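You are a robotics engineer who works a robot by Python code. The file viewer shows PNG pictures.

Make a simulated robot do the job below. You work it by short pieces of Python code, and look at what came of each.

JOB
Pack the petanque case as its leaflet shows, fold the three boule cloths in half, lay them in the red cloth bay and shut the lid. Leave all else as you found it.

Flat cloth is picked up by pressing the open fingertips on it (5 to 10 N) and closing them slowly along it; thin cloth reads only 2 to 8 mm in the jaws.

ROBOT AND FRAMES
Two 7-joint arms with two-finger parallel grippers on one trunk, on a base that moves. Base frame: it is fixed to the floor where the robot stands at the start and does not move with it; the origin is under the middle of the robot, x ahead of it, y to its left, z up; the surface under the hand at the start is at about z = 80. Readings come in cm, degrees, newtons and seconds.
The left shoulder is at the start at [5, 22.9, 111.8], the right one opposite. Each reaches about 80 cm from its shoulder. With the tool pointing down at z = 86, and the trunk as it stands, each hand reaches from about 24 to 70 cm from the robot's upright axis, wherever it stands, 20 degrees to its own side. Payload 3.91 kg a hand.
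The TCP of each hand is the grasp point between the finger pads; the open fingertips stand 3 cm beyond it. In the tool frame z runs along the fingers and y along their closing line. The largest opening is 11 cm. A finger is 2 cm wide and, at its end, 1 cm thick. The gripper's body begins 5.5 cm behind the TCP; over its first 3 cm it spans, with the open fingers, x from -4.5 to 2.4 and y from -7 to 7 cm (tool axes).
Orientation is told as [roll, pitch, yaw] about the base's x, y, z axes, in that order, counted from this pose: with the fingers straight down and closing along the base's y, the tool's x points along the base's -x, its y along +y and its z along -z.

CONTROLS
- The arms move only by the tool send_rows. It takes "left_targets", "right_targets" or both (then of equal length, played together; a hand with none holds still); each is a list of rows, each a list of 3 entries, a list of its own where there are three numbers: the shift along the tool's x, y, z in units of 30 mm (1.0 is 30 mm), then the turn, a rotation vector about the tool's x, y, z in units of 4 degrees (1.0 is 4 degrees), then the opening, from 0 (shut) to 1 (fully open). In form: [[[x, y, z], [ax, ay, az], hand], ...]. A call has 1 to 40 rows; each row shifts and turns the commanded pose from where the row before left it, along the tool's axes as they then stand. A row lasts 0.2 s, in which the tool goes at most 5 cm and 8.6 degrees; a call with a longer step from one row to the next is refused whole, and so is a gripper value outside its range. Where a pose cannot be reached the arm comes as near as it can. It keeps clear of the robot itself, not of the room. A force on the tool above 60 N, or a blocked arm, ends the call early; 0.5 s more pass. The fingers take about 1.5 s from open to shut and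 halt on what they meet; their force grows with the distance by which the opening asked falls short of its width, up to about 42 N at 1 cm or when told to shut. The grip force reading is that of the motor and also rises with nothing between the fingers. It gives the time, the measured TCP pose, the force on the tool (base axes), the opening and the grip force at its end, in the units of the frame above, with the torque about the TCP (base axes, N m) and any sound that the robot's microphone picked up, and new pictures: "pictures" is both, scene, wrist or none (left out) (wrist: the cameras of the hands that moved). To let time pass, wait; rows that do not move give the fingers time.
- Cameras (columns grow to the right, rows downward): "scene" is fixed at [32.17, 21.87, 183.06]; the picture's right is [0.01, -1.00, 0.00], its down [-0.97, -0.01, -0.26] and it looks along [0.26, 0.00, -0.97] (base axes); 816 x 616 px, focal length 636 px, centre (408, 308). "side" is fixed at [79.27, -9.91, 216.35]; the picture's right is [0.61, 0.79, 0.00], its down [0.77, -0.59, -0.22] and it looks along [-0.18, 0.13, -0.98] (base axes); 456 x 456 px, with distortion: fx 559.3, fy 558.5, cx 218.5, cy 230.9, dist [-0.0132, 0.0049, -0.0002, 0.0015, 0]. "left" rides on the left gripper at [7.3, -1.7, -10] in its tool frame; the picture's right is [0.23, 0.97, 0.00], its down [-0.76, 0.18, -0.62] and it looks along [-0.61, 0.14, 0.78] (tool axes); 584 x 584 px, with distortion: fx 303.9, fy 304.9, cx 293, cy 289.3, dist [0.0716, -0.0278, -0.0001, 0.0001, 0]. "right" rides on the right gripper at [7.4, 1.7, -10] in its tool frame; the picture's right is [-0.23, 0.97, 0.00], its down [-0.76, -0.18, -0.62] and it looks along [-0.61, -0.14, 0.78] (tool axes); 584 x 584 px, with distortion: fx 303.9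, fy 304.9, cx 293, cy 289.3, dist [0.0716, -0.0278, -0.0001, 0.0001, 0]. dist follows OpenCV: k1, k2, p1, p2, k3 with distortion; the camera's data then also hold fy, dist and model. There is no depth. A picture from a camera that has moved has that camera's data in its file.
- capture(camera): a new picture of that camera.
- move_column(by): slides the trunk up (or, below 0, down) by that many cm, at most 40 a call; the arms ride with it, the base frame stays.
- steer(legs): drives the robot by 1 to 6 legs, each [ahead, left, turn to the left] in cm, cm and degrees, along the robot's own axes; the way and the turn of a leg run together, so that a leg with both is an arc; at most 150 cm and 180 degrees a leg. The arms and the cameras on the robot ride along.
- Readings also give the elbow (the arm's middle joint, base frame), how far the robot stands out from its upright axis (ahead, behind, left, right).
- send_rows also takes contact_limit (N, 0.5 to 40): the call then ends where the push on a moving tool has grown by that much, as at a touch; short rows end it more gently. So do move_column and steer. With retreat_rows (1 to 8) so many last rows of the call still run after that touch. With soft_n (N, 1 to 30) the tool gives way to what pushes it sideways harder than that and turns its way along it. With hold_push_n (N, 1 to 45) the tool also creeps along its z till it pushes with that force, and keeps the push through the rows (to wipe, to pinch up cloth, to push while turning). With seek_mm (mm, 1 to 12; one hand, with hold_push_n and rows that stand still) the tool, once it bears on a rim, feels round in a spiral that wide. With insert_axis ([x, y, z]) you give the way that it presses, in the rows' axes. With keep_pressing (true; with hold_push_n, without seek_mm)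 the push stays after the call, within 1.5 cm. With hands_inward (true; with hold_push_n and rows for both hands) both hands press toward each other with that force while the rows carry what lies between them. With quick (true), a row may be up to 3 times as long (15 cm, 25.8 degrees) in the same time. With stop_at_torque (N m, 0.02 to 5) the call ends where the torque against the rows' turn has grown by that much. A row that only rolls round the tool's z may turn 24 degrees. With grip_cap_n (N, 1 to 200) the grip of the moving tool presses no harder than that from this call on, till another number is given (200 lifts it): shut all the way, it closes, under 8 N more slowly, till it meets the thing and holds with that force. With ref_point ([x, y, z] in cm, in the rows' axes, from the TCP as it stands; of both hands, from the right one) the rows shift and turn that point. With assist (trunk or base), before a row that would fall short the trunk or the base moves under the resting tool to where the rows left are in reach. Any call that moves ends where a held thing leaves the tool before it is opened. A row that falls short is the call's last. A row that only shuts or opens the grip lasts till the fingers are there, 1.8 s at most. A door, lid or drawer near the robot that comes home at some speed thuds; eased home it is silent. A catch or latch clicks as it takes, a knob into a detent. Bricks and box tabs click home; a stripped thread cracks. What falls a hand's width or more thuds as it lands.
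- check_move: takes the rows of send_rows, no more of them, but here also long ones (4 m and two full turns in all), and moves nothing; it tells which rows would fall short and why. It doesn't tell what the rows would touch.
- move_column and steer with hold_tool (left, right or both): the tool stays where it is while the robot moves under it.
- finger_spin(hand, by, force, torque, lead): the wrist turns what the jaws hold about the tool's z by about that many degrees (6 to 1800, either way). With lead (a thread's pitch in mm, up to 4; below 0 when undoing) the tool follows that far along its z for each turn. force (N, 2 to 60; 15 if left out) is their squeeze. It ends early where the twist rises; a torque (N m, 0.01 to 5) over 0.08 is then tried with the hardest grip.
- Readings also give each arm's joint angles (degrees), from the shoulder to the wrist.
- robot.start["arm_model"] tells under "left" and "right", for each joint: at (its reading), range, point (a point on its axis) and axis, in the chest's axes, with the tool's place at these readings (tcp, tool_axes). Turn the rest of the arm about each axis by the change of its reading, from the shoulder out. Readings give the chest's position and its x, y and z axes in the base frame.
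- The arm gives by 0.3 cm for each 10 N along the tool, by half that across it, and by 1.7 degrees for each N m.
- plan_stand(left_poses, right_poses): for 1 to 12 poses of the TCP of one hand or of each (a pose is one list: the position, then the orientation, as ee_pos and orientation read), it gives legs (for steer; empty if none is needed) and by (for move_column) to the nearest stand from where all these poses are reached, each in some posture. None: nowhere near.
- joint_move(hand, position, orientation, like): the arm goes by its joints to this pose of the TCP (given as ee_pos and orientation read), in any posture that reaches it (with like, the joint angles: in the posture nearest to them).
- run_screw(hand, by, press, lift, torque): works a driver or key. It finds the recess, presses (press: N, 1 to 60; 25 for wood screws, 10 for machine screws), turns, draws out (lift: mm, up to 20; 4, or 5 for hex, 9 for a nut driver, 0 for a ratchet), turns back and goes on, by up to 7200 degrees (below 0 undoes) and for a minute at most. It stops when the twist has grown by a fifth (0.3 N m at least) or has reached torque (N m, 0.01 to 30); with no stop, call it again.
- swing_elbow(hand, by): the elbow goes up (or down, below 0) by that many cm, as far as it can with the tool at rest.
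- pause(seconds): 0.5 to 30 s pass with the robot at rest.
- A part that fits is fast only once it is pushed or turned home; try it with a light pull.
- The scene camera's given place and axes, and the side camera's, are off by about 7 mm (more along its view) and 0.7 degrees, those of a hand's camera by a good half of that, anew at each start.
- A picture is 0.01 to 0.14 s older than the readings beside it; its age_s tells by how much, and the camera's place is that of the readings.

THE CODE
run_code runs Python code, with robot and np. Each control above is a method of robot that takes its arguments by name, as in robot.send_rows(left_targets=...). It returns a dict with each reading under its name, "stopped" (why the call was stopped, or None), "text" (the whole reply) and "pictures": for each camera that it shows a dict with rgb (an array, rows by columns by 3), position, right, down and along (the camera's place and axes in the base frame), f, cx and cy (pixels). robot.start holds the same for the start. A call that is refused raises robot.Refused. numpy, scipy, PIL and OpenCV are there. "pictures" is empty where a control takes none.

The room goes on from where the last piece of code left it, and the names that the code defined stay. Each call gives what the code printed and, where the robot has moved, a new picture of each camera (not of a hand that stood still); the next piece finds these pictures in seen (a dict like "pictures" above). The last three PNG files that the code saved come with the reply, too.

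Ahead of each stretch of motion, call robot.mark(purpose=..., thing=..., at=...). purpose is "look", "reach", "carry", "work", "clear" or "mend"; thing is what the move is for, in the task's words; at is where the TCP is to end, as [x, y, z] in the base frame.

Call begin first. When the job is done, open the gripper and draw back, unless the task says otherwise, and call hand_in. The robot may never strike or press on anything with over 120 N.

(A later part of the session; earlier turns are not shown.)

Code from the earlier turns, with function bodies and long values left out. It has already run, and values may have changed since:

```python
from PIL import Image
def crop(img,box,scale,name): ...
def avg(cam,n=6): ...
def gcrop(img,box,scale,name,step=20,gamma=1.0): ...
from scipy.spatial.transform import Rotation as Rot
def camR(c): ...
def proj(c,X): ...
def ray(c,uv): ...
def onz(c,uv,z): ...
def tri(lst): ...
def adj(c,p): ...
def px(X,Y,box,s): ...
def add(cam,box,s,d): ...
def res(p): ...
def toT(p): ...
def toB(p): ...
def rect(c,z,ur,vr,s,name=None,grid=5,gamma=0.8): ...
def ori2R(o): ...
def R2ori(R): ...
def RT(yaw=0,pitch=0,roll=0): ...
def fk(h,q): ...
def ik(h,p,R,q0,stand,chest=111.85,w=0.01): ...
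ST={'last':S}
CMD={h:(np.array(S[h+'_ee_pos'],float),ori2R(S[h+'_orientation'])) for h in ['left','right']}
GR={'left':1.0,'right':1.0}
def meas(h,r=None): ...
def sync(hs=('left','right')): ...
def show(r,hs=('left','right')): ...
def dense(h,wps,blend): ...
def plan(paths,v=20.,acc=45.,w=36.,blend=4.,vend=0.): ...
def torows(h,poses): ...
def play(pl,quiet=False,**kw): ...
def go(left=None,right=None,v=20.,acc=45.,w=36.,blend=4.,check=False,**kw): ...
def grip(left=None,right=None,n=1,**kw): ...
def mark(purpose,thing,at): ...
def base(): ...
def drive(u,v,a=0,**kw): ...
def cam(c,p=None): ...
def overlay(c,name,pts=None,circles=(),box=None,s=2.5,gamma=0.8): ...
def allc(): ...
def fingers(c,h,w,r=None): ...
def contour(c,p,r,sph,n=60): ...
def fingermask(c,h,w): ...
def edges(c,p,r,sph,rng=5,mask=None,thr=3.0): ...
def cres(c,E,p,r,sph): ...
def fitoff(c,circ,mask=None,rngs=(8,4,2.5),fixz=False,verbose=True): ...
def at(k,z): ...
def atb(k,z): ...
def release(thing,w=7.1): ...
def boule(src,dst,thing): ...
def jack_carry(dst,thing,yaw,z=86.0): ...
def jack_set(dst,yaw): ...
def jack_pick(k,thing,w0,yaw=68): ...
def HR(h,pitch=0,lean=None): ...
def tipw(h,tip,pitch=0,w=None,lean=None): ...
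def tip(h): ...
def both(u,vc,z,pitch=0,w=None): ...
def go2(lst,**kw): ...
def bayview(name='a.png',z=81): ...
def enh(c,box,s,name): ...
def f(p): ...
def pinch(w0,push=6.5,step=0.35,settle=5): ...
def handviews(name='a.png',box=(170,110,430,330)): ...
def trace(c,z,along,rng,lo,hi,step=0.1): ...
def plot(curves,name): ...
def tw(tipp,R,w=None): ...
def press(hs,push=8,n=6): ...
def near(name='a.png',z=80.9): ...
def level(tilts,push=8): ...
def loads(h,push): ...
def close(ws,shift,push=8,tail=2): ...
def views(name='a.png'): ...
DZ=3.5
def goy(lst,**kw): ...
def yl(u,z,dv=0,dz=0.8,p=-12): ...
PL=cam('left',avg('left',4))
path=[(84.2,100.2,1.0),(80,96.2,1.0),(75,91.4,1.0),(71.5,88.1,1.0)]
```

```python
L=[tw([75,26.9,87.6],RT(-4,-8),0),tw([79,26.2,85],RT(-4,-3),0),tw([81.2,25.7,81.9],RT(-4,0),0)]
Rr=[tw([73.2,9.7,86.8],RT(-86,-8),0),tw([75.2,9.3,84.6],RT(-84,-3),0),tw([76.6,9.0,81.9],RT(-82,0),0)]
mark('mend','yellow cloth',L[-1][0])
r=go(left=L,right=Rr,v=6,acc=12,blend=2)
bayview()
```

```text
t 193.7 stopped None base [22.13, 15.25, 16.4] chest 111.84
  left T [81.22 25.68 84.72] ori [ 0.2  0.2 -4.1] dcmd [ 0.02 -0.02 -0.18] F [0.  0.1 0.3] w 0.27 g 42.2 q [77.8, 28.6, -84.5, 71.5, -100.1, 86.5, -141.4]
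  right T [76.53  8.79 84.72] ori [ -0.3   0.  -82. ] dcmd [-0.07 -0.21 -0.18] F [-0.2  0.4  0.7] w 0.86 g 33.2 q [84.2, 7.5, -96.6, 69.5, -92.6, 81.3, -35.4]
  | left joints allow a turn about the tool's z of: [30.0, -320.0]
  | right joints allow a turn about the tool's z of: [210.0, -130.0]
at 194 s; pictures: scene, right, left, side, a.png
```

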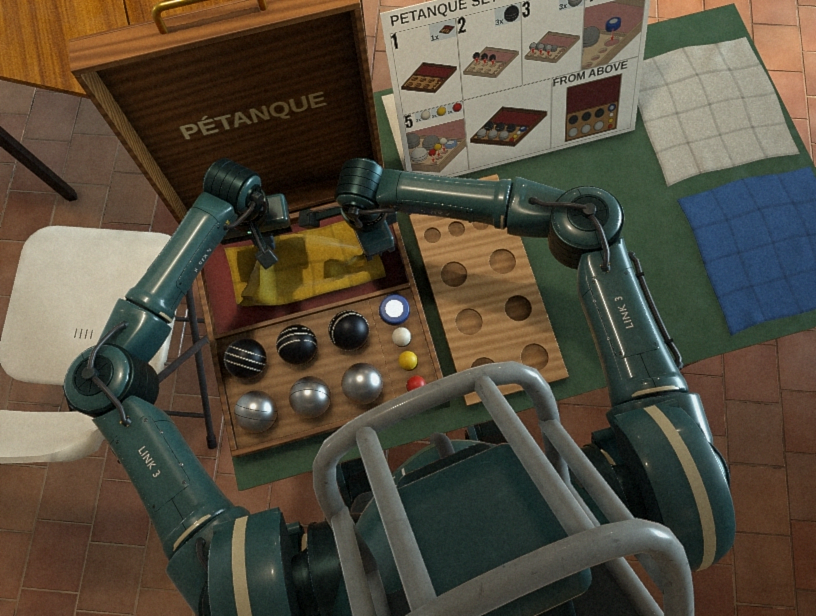

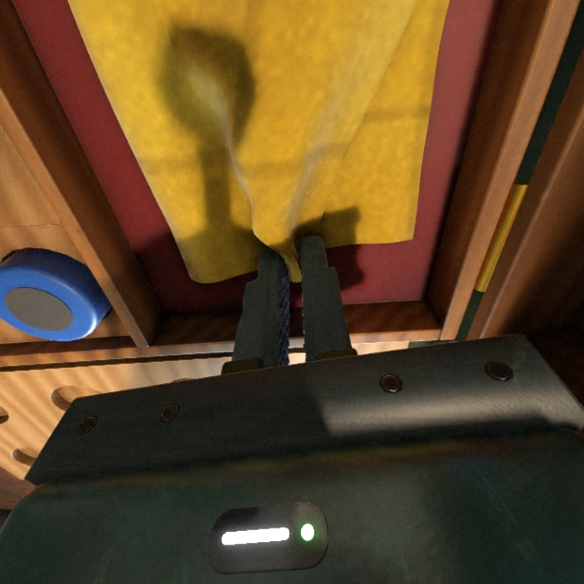

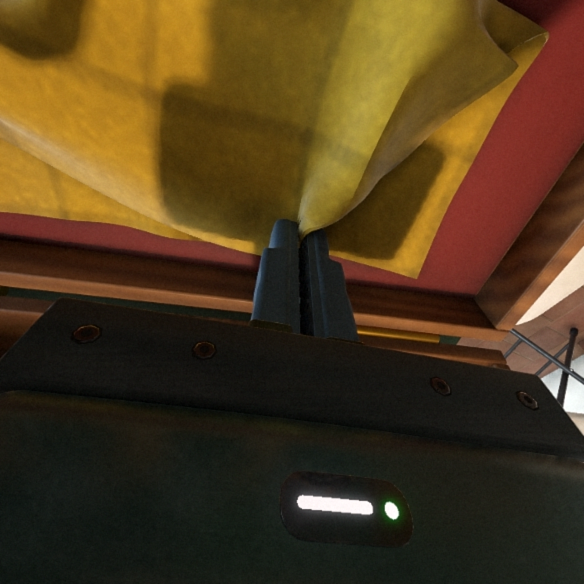

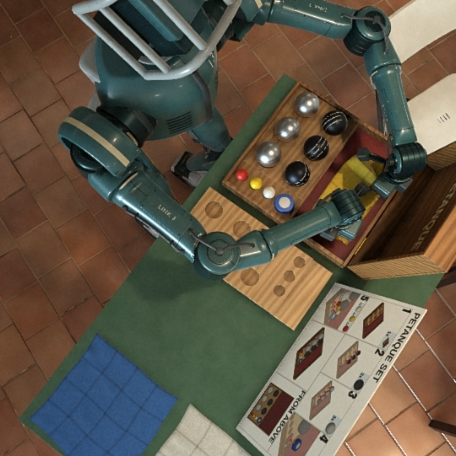

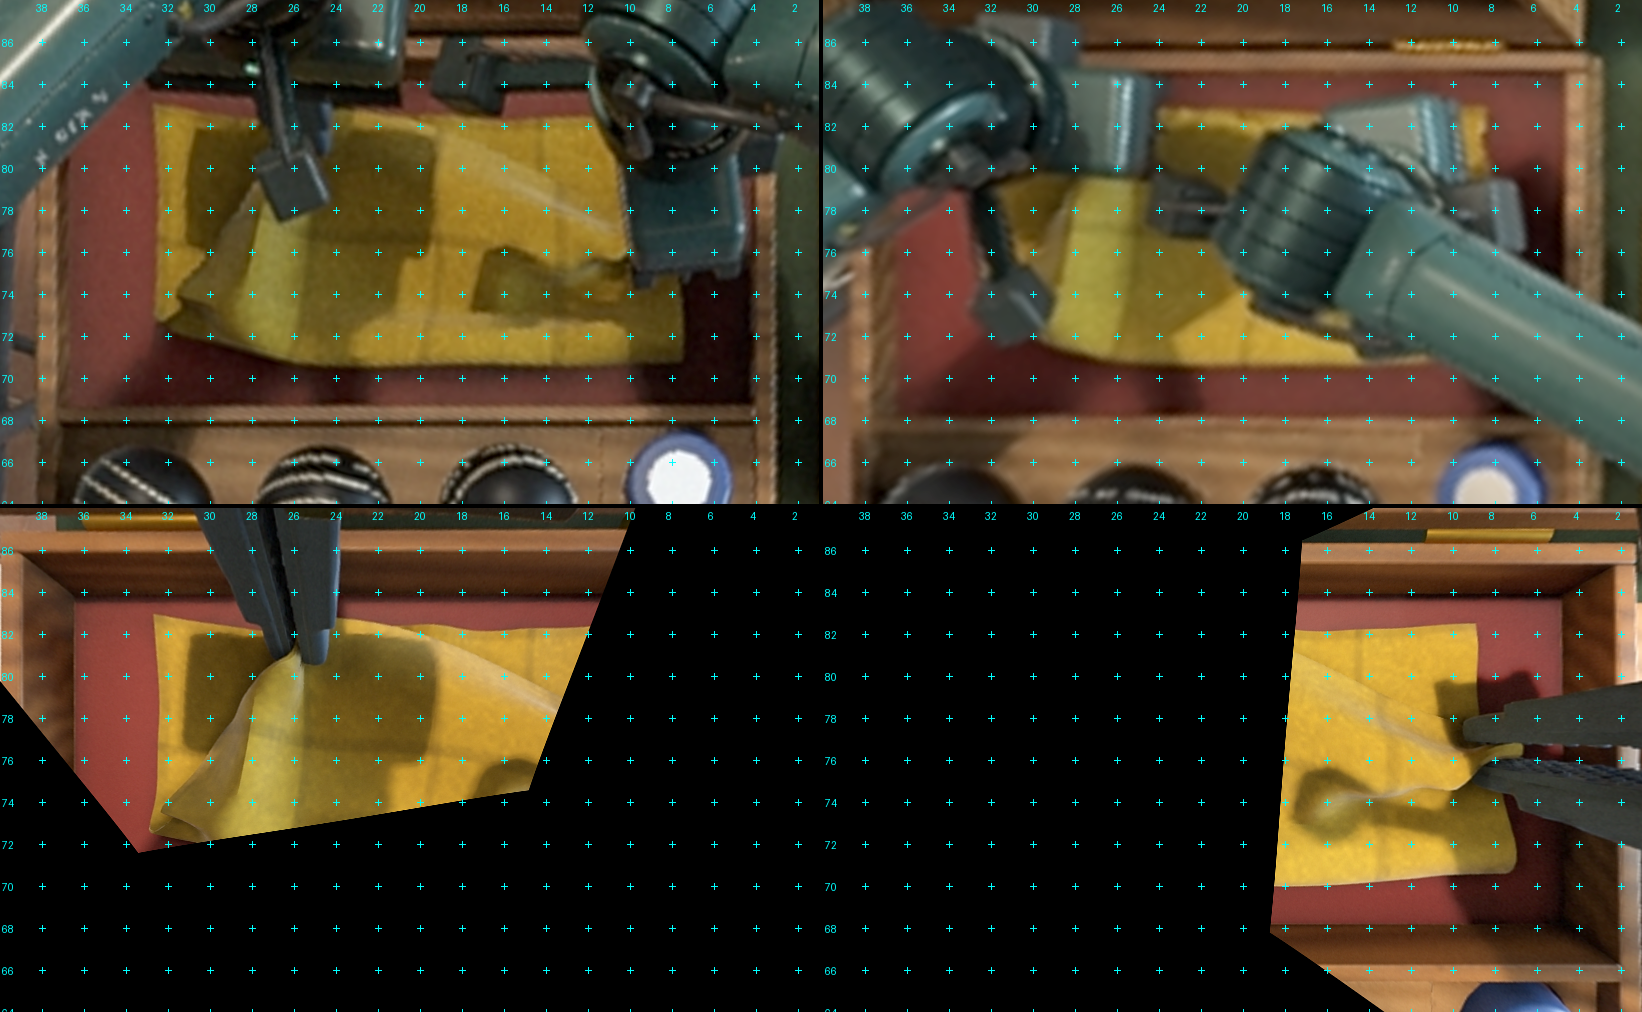

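```python
mark('mend','yellow cloth',[81.3,28.7,84])
r=level({'left':1.2,'right':1.2},push=3)
r=close(np.linspace(0,6.2,9)[1:]+np.linspace(0.7,0,8),{'left':-0.5,'right':-0.5},push=3)
handviews(box=(100,60,480,330))
```

```text
left tip [81.16 25.7  81.18] w 0.27 g 41.7 F tool [ 0.2  0.2 -0.2] T tool [ 0.07 -0.02  0.  ] load centre y -35.5 t 195.1
right tip [76.5   8.8  81.26] w 0.86 g 33.5 F tool [ 0.3  0.3 -0.2] T tool [ 0.04 -0.04  0.02] load centre y -22.4 t 195.1
left tip [81.36 28.84 81.05] w 6.17 g 0.0 F tool [-0.3  0.4 -0.3] T tool [0.05 0.03 0.01] load centre y -21.8 t 197.5
right tip [79.62  9.28 81.1 ] w 6.21 g 0.0 F tool [ 0.2 -0.1 -0.1] T tool [-0.02 -0.04 -0.01] load centre y 29.8 t 197.5
at 198 s; pictures: scene, right, left, side
```

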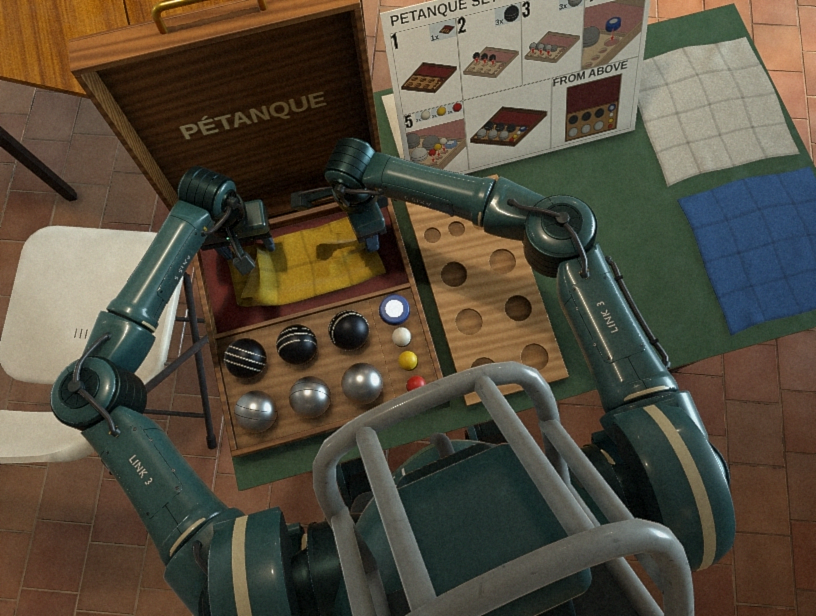

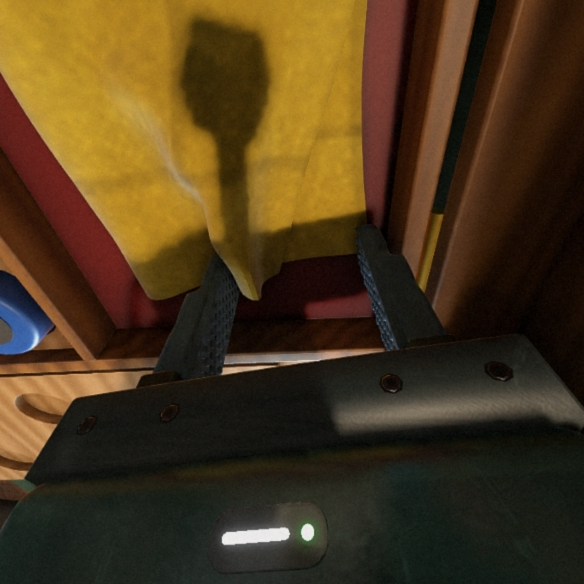

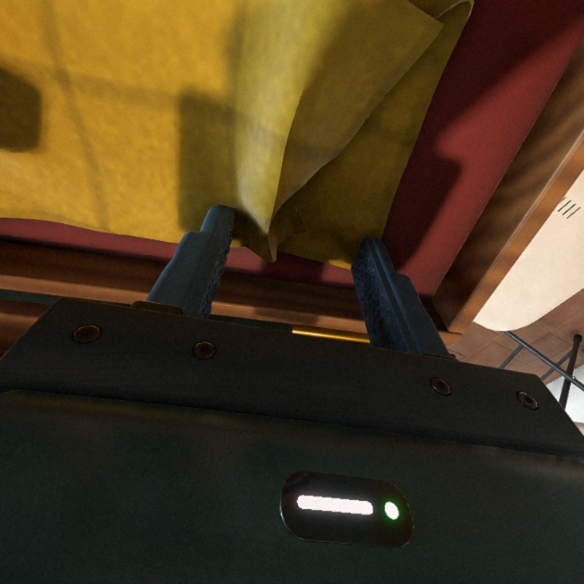

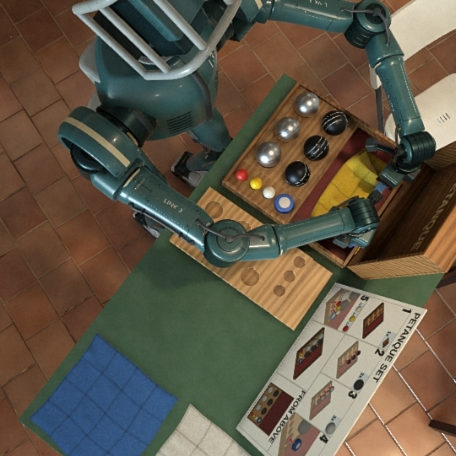

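```python
PRr=cam('right',avg('right',5)); PL=cam('left',avg('left',5))
gcrop(PL['rgb'],(170,0,490,300),4.5,'a.png',gamma=0.55)
gcrop(PRr['rgb'],(110,130,400,340),5,'b.png',gamma=0.55)
a=rect(PL,81.1,(68,86),(21,38),45,None,grid=1,gamma=0.55); b=rect(PRr,81.1,(68,86),(2,19),45,None,grid=1,gamma=0.55)
im=Image.new('RGB',(1540,810)); im.paste(a,(0,0)); im.paste(b,(775,0)); im.save('c.png')
```

```text
at 198 s; pictures: a.png, b.png, c.png
```

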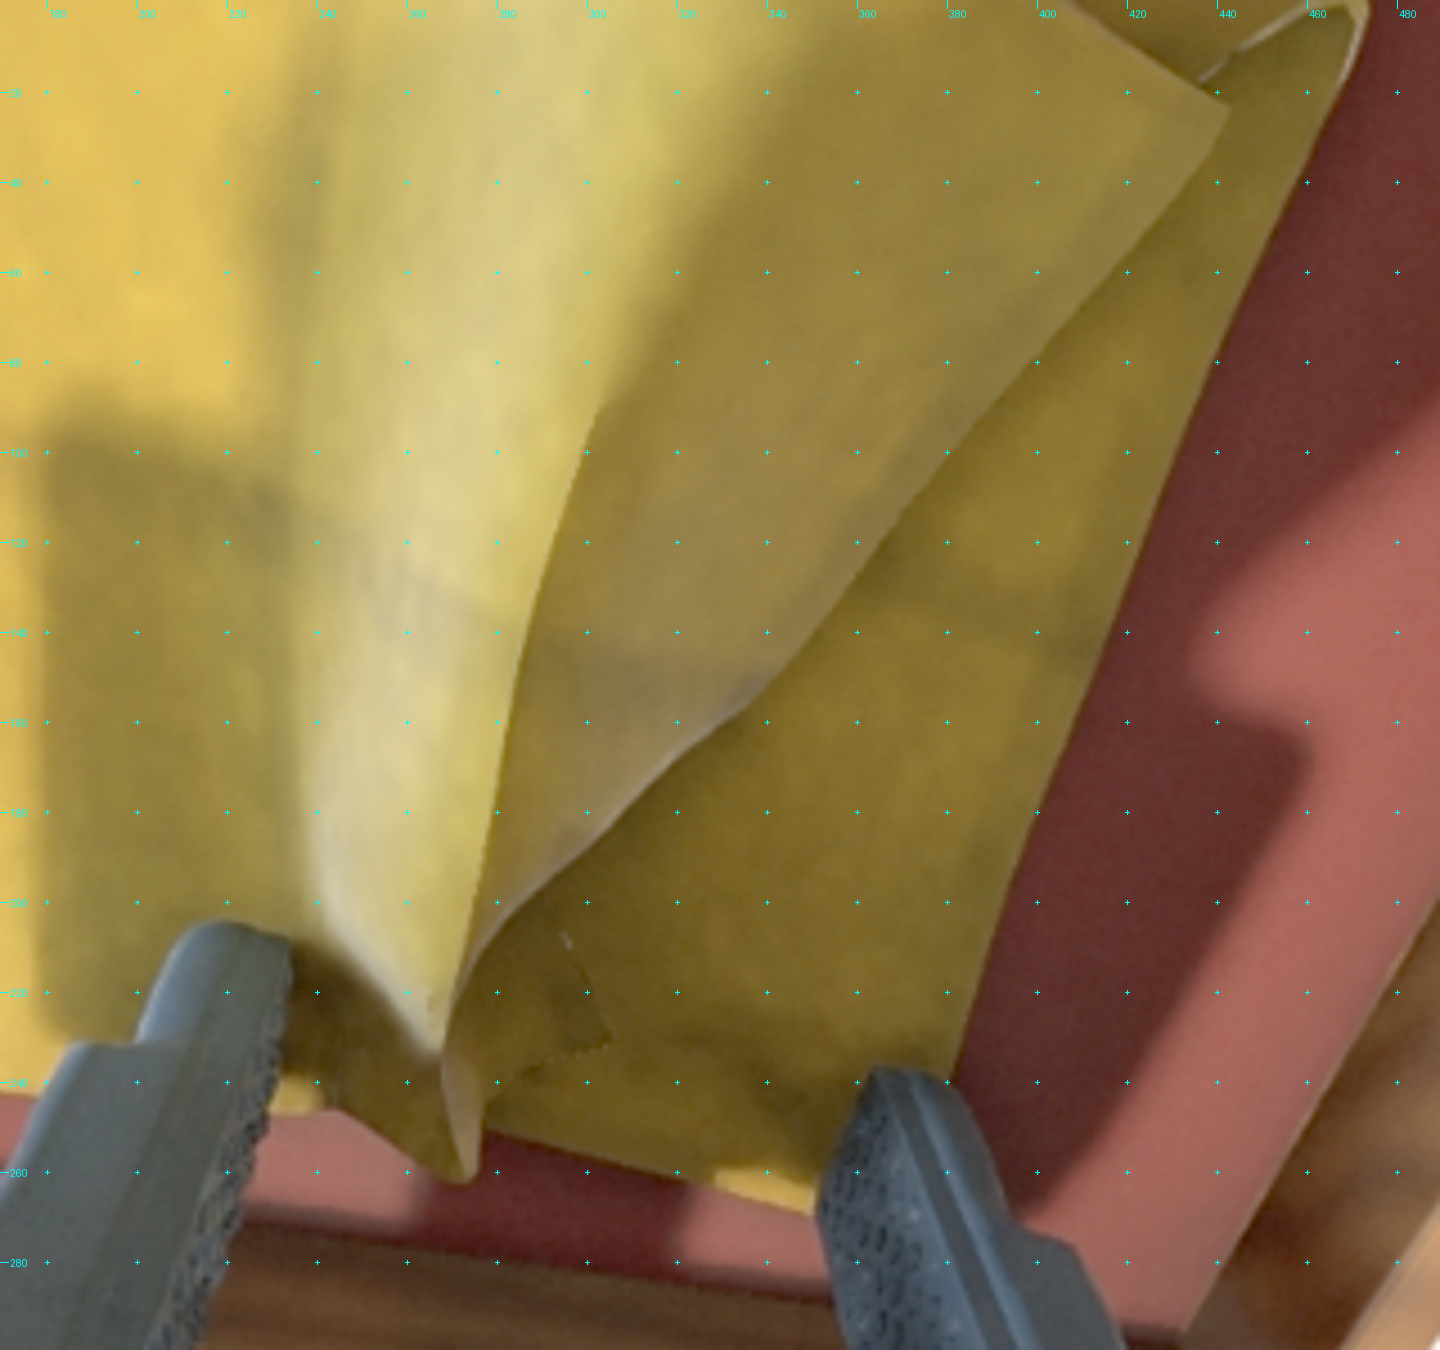

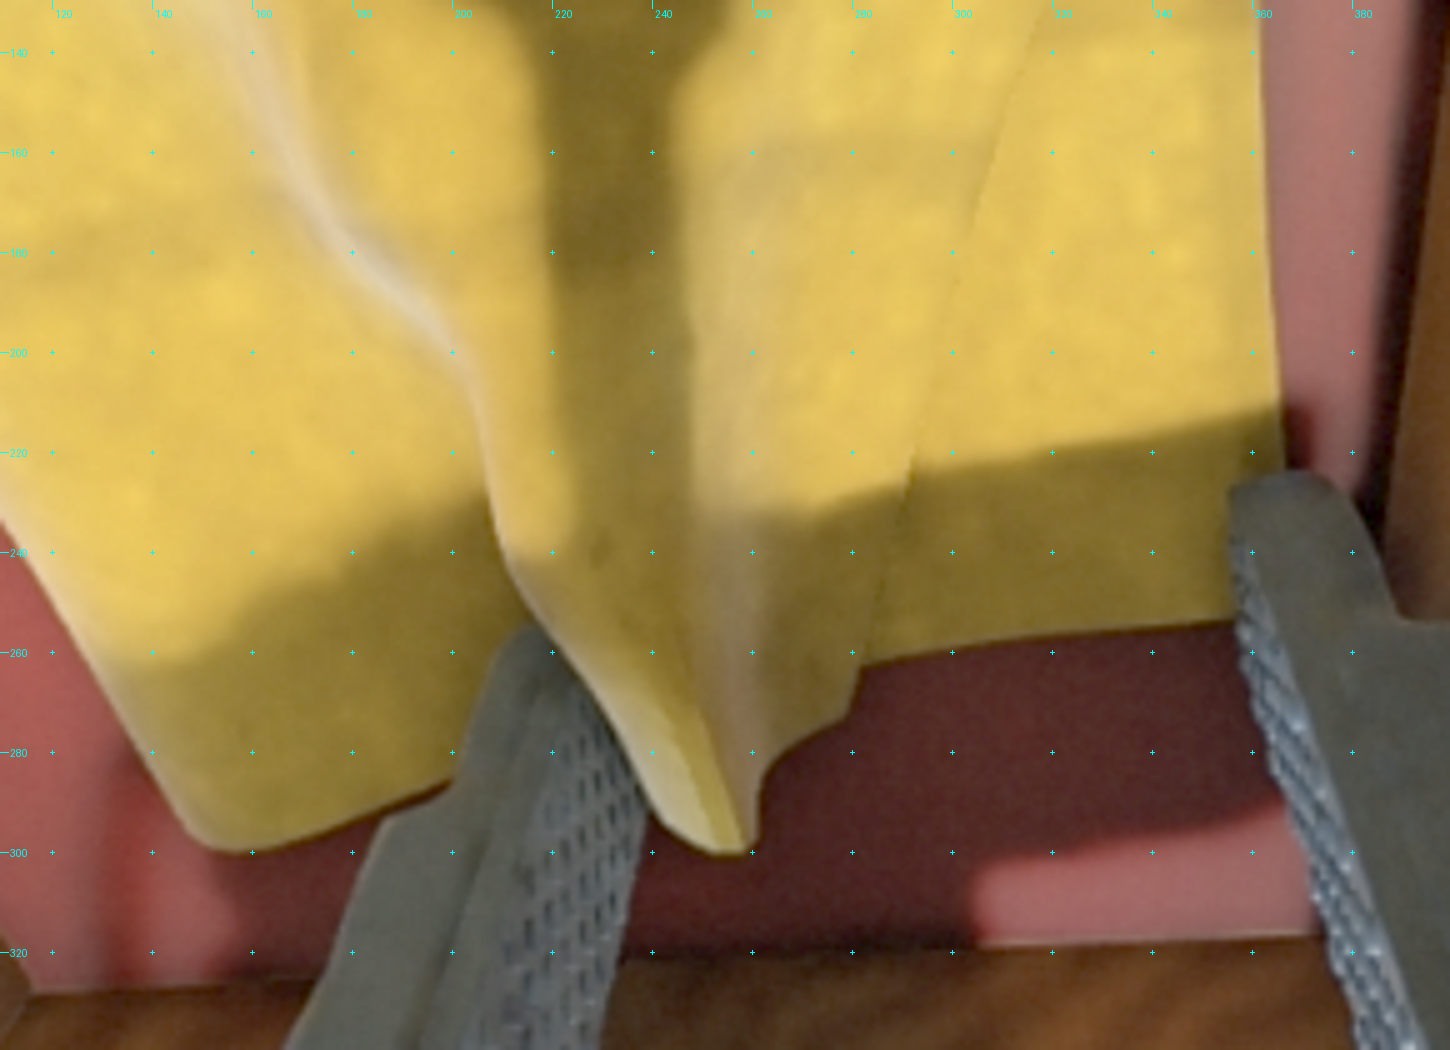

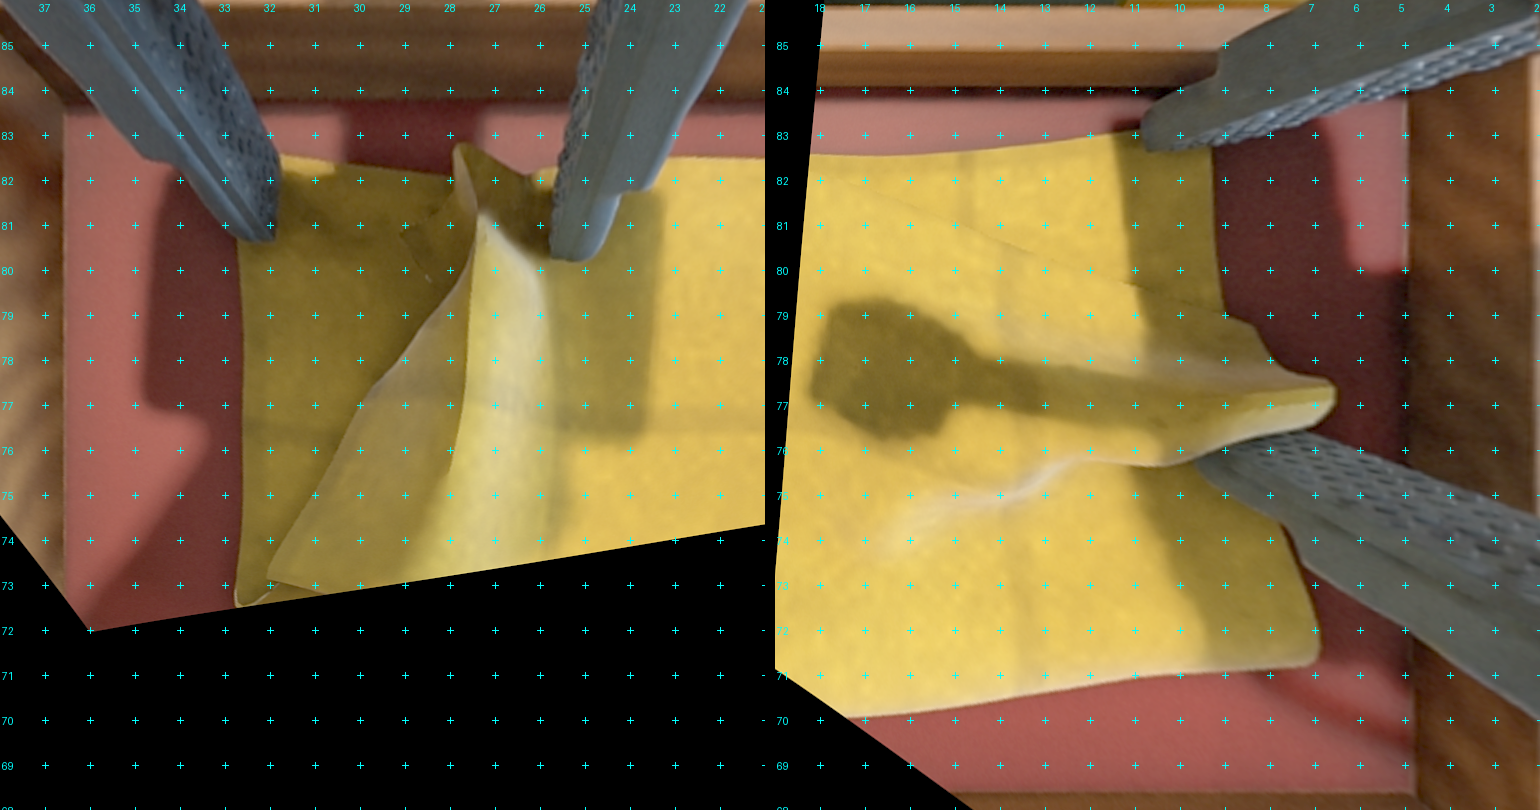

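```python
mark('mend','yellow cloth',[80.6,26.9,84])
RLs=RT(-18); RRs=RT(-84)
L=[tw([81.3,28.8,81.8],RT(-6),6.0),tw([80.45,26.95,81.8],RLs,2.3),tw([80.45,26.95,81.3],RLs,2.3)]
Rr=[tw([79.5,9.3,81.8],RT(-82),6.0),tw([77.15,9.25,81.8],RRs,1.6),tw([77.15,9.25,81.3],RRs,1.6)]
r=go(left=L,right=Rr,v=3,acc=10,blend=0.2,quiet=True)
r=press(['left','right'],5,n=7)
handviews(box=(170,130,430,330))
```

```text
left tip [80.37 26.98 80.91] F tool [ 0.3  1.1 -4.8] T tool [ 0.04 -0.03  0.01] load centre along y, x: -1.5 -0.9
right tip [77.08  9.12 80.97] F tool [-0.4  0.3 -5.5] T tool [ 0.1  -0.05 -0.01] load centre along y, x: -1.9 -0.6
at 201 s; pictures: scene, right, left, side, a.png
```

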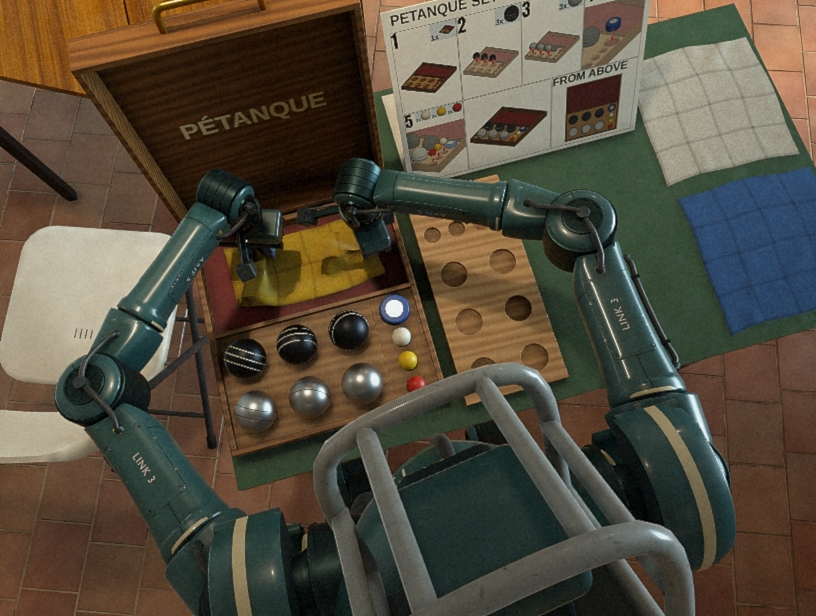

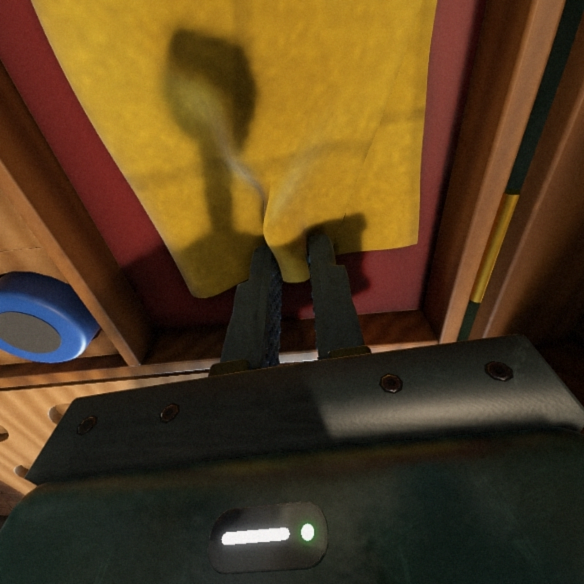

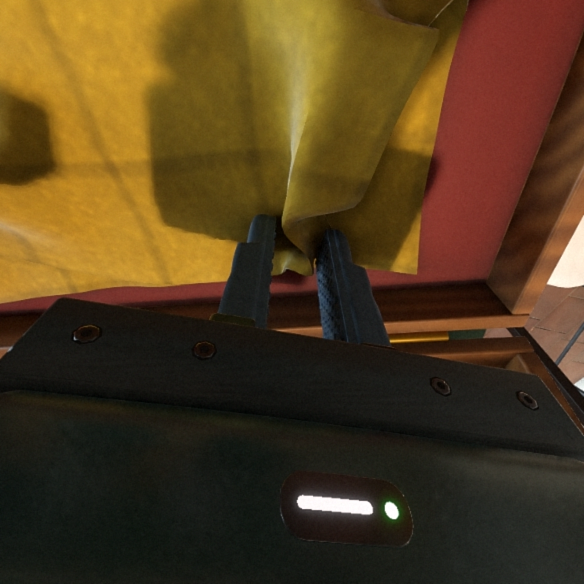

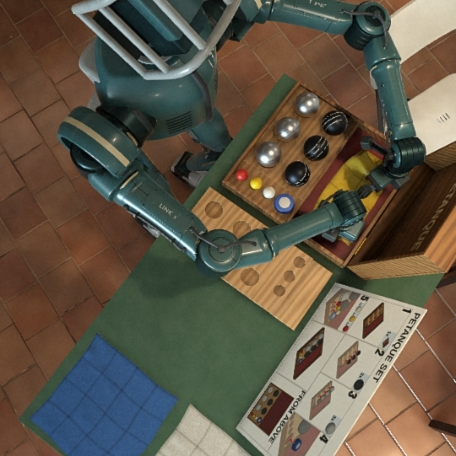

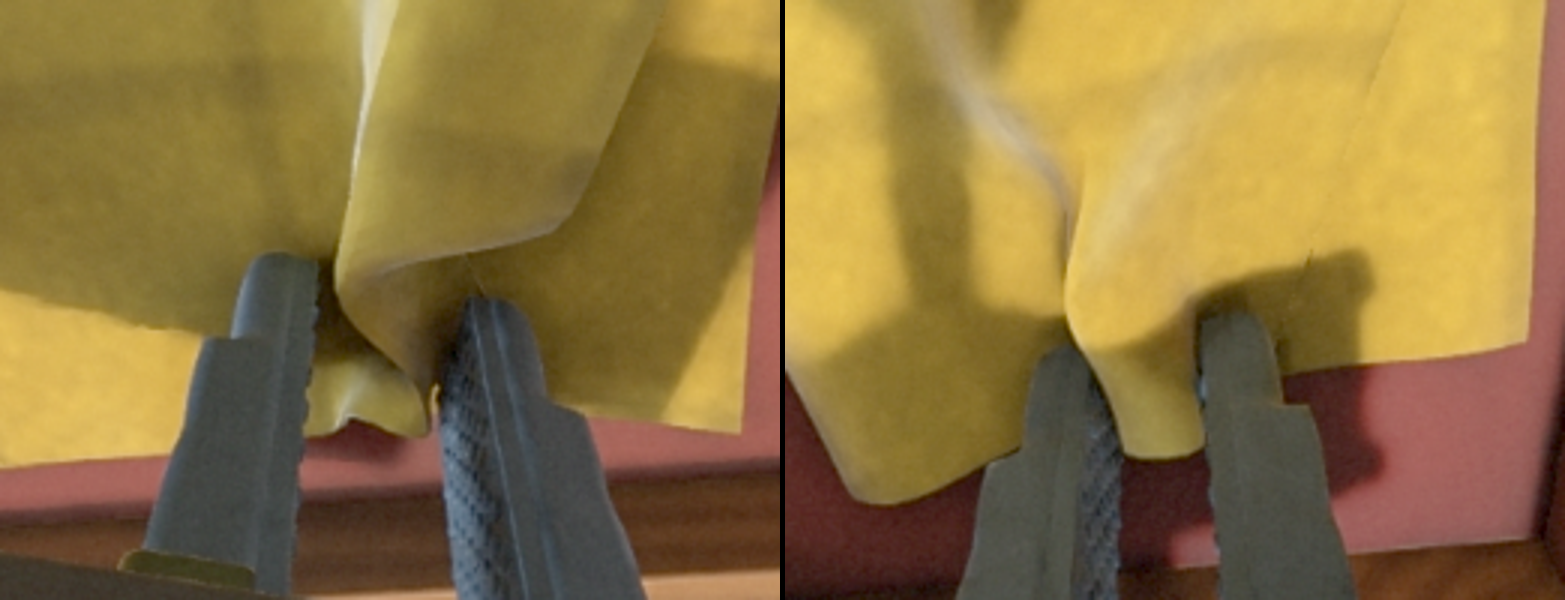

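```python
r=level({'left':1.5,'right':2.0},push=5)
def spread(spec,push=5,n=7):
    "spec: hand -> (final opening, tool-y shift per cm, tilt change)"
    rows={}
    for h,(w1,k,da) in spec.items():
        w0=GR[h]*11; dw=(w1-w0)/n; rr=[]
        for i in range(n):
            dy=k*dw+3*np.radians(da/n); rr.append([[0,dy/3,0],[da/n/4,0,0],float((w0+dw*(i+1))/11)])
            R=CMD[h][1]; CMD[h]=(CMD[h][0]+dy*R[:,1],R@Rot.from_euler('x',da/n,degrees=True).as_matrix())
        rows[h+'_targets']=rr+[[[0,0,0],[0,0,0],float(w1/11)]]*2; GR[h]=w1/11
    r=robot.send_rows(**rows,hold_push_n=push); ST['last']=r
    if r['stopped']: print(r['stopped'])
    for h in spec: loads(h,push)
    return r
mark('mend','yellow cloth',[81,28.7,84])
r=spread({'left':(6.1,0.5,-0.8),'right':(5.4,0.5,-1.2)})
near()
```

```text
left tip [80.38 26.96 80.91] w 2.32 g 0.1 F tool [ 0.4  0.8 -4.4] T tool [0.   0.03 0.01] load centre y -0.6 t 202.3
right tip [77.12  9.11 81.02] w 1.63 g 0.0 F tool [-0.1 -0.9 -4.9] T tool [-0.02 -0.03  0.  ] load centre y 1.0 t 202.3
left tip [80.98 28.67 80.91] w 6.1 g 0.0 F tool [-0.1 -2.1 -5.4] T tool [-0.02  0.04 -0.01] load centre y 1.5 t 204.3
right tip [78.95  9.34 81.  ] w 5.42 g 0.2 F tool [ 1.6 -1.3 -5.1] T tool [-0.09 -0.   -0.04] load centre y 2.4 t 204.3
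at 204 s; pictures: scene, right, left, side, a.png
```

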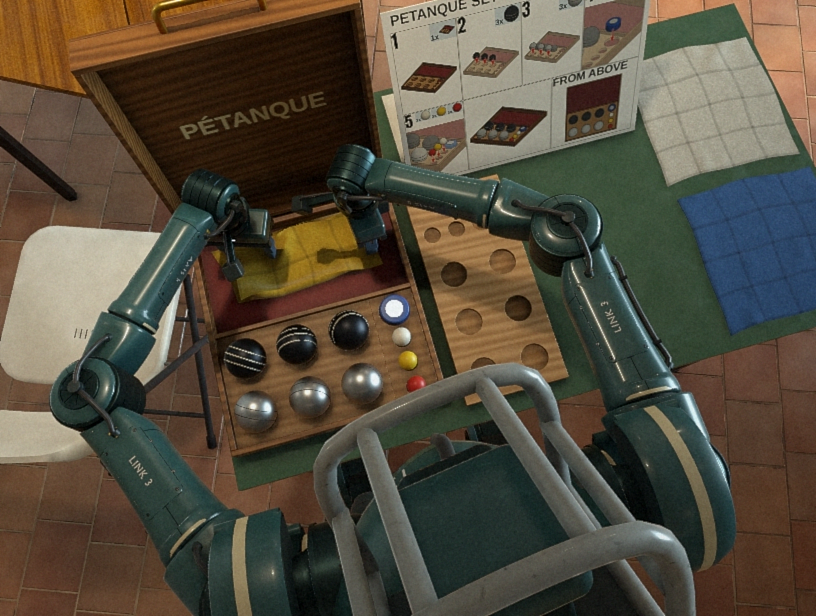

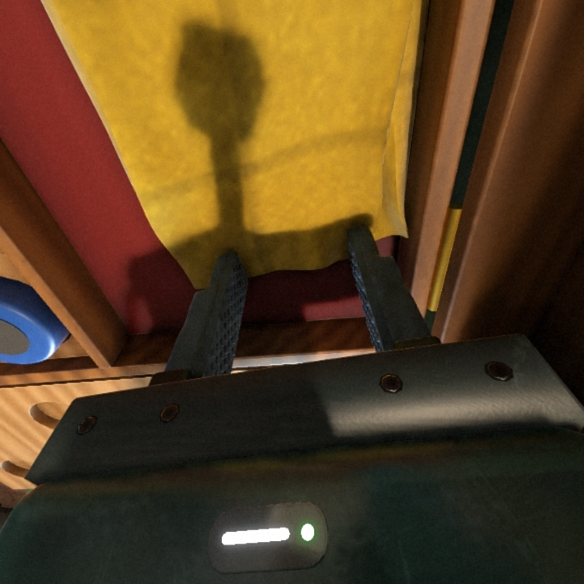

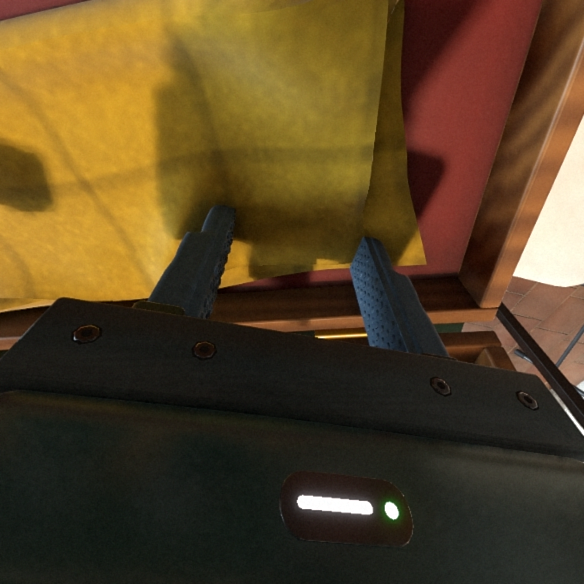

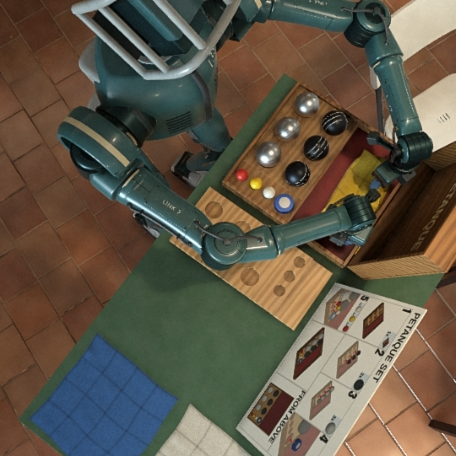

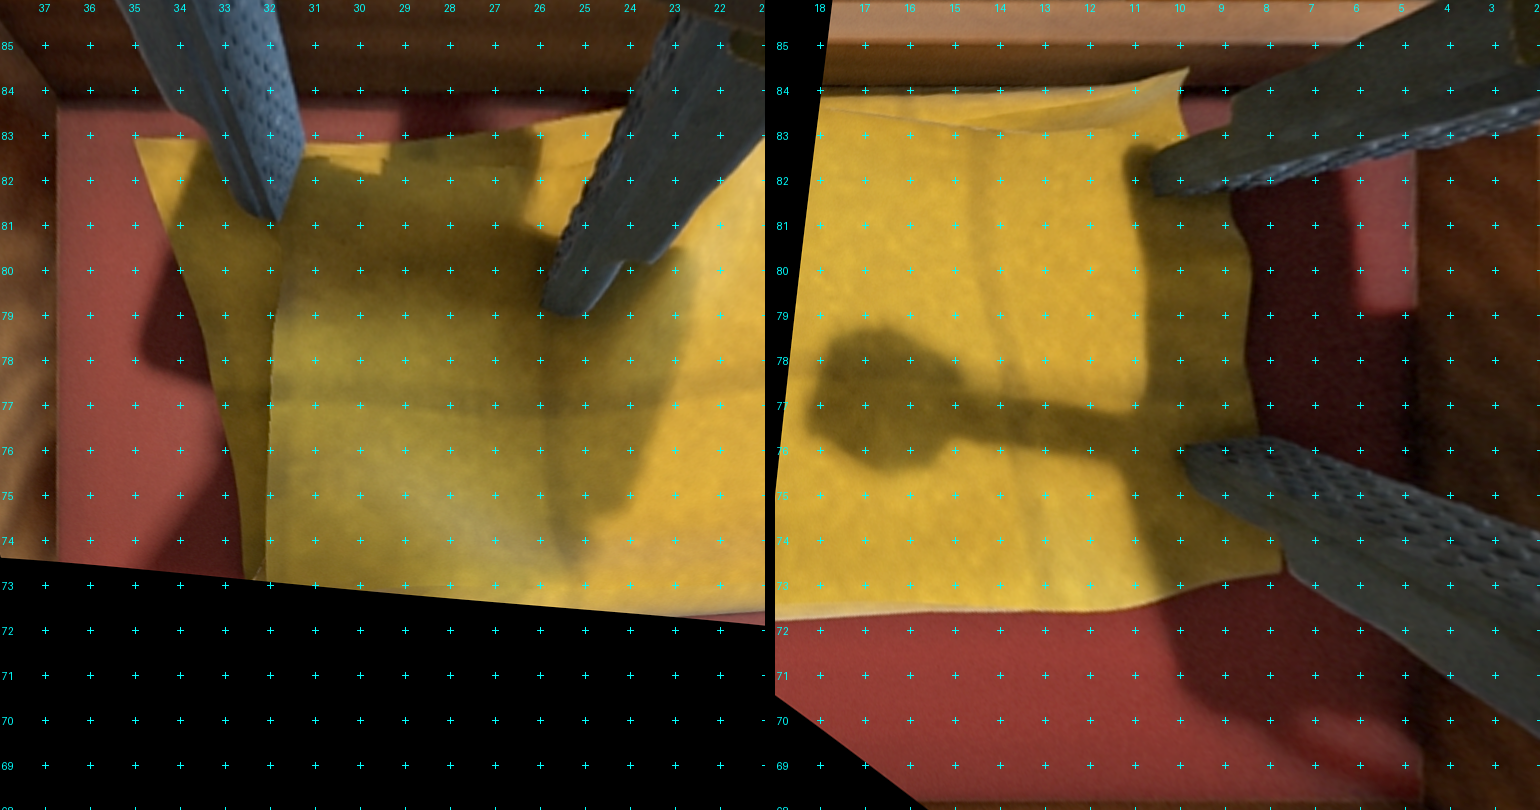

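```python
tl,tr=tip('left'),tip('right')
mark('clear','yellow cloth',[64,14,99])
L=[tw([tl[0],tl[1],85],RT(-18),6.1),tw([72,22,94],RT(30),6),tw([60,12,96],RT(80),6)]
Rr=[tw([tr[0],tr[1],85],RT(-84),5.4),tw([72,-2,94],RT(-88),6),tw([60,-14,96],RT(-90),6)]
r=go(left=L,right=Rr,v=16,acc=30,blend=3)
bayview()
```

```text
t 208.3 stopped None base [22.13, 15.25, 16.4] chest 111.66
  left T [59.99 12.08 98.99] ori [ 0.1 -0.2 79.8] dcmd [-0.01  0.08 -0.01] F [-0.   0.6  0.2] w 6.12 g 0.0 q [93.1, 23.3, -81.0, 115.6, -82.8, 98.2, -7.3]
  right T [ 60.06 -14.21  99.08] ori [ -0.4   0.1 -89.9] dcmd [ 0.06 -0.21  0.08] F [0.1 0.4 0.4] w 6.04 g 0.1 q [99.6, 61.7, -87.2, 127.8, -79.0, 96.2, -23.2]
  | left joints allow a turn about the tool's z of: [160.0, -180.0]
  | right joints allow a turn about the tool's z of: [190.0, -150.0]
at 208 s; pictures: scene, right, left, side, a.png
```

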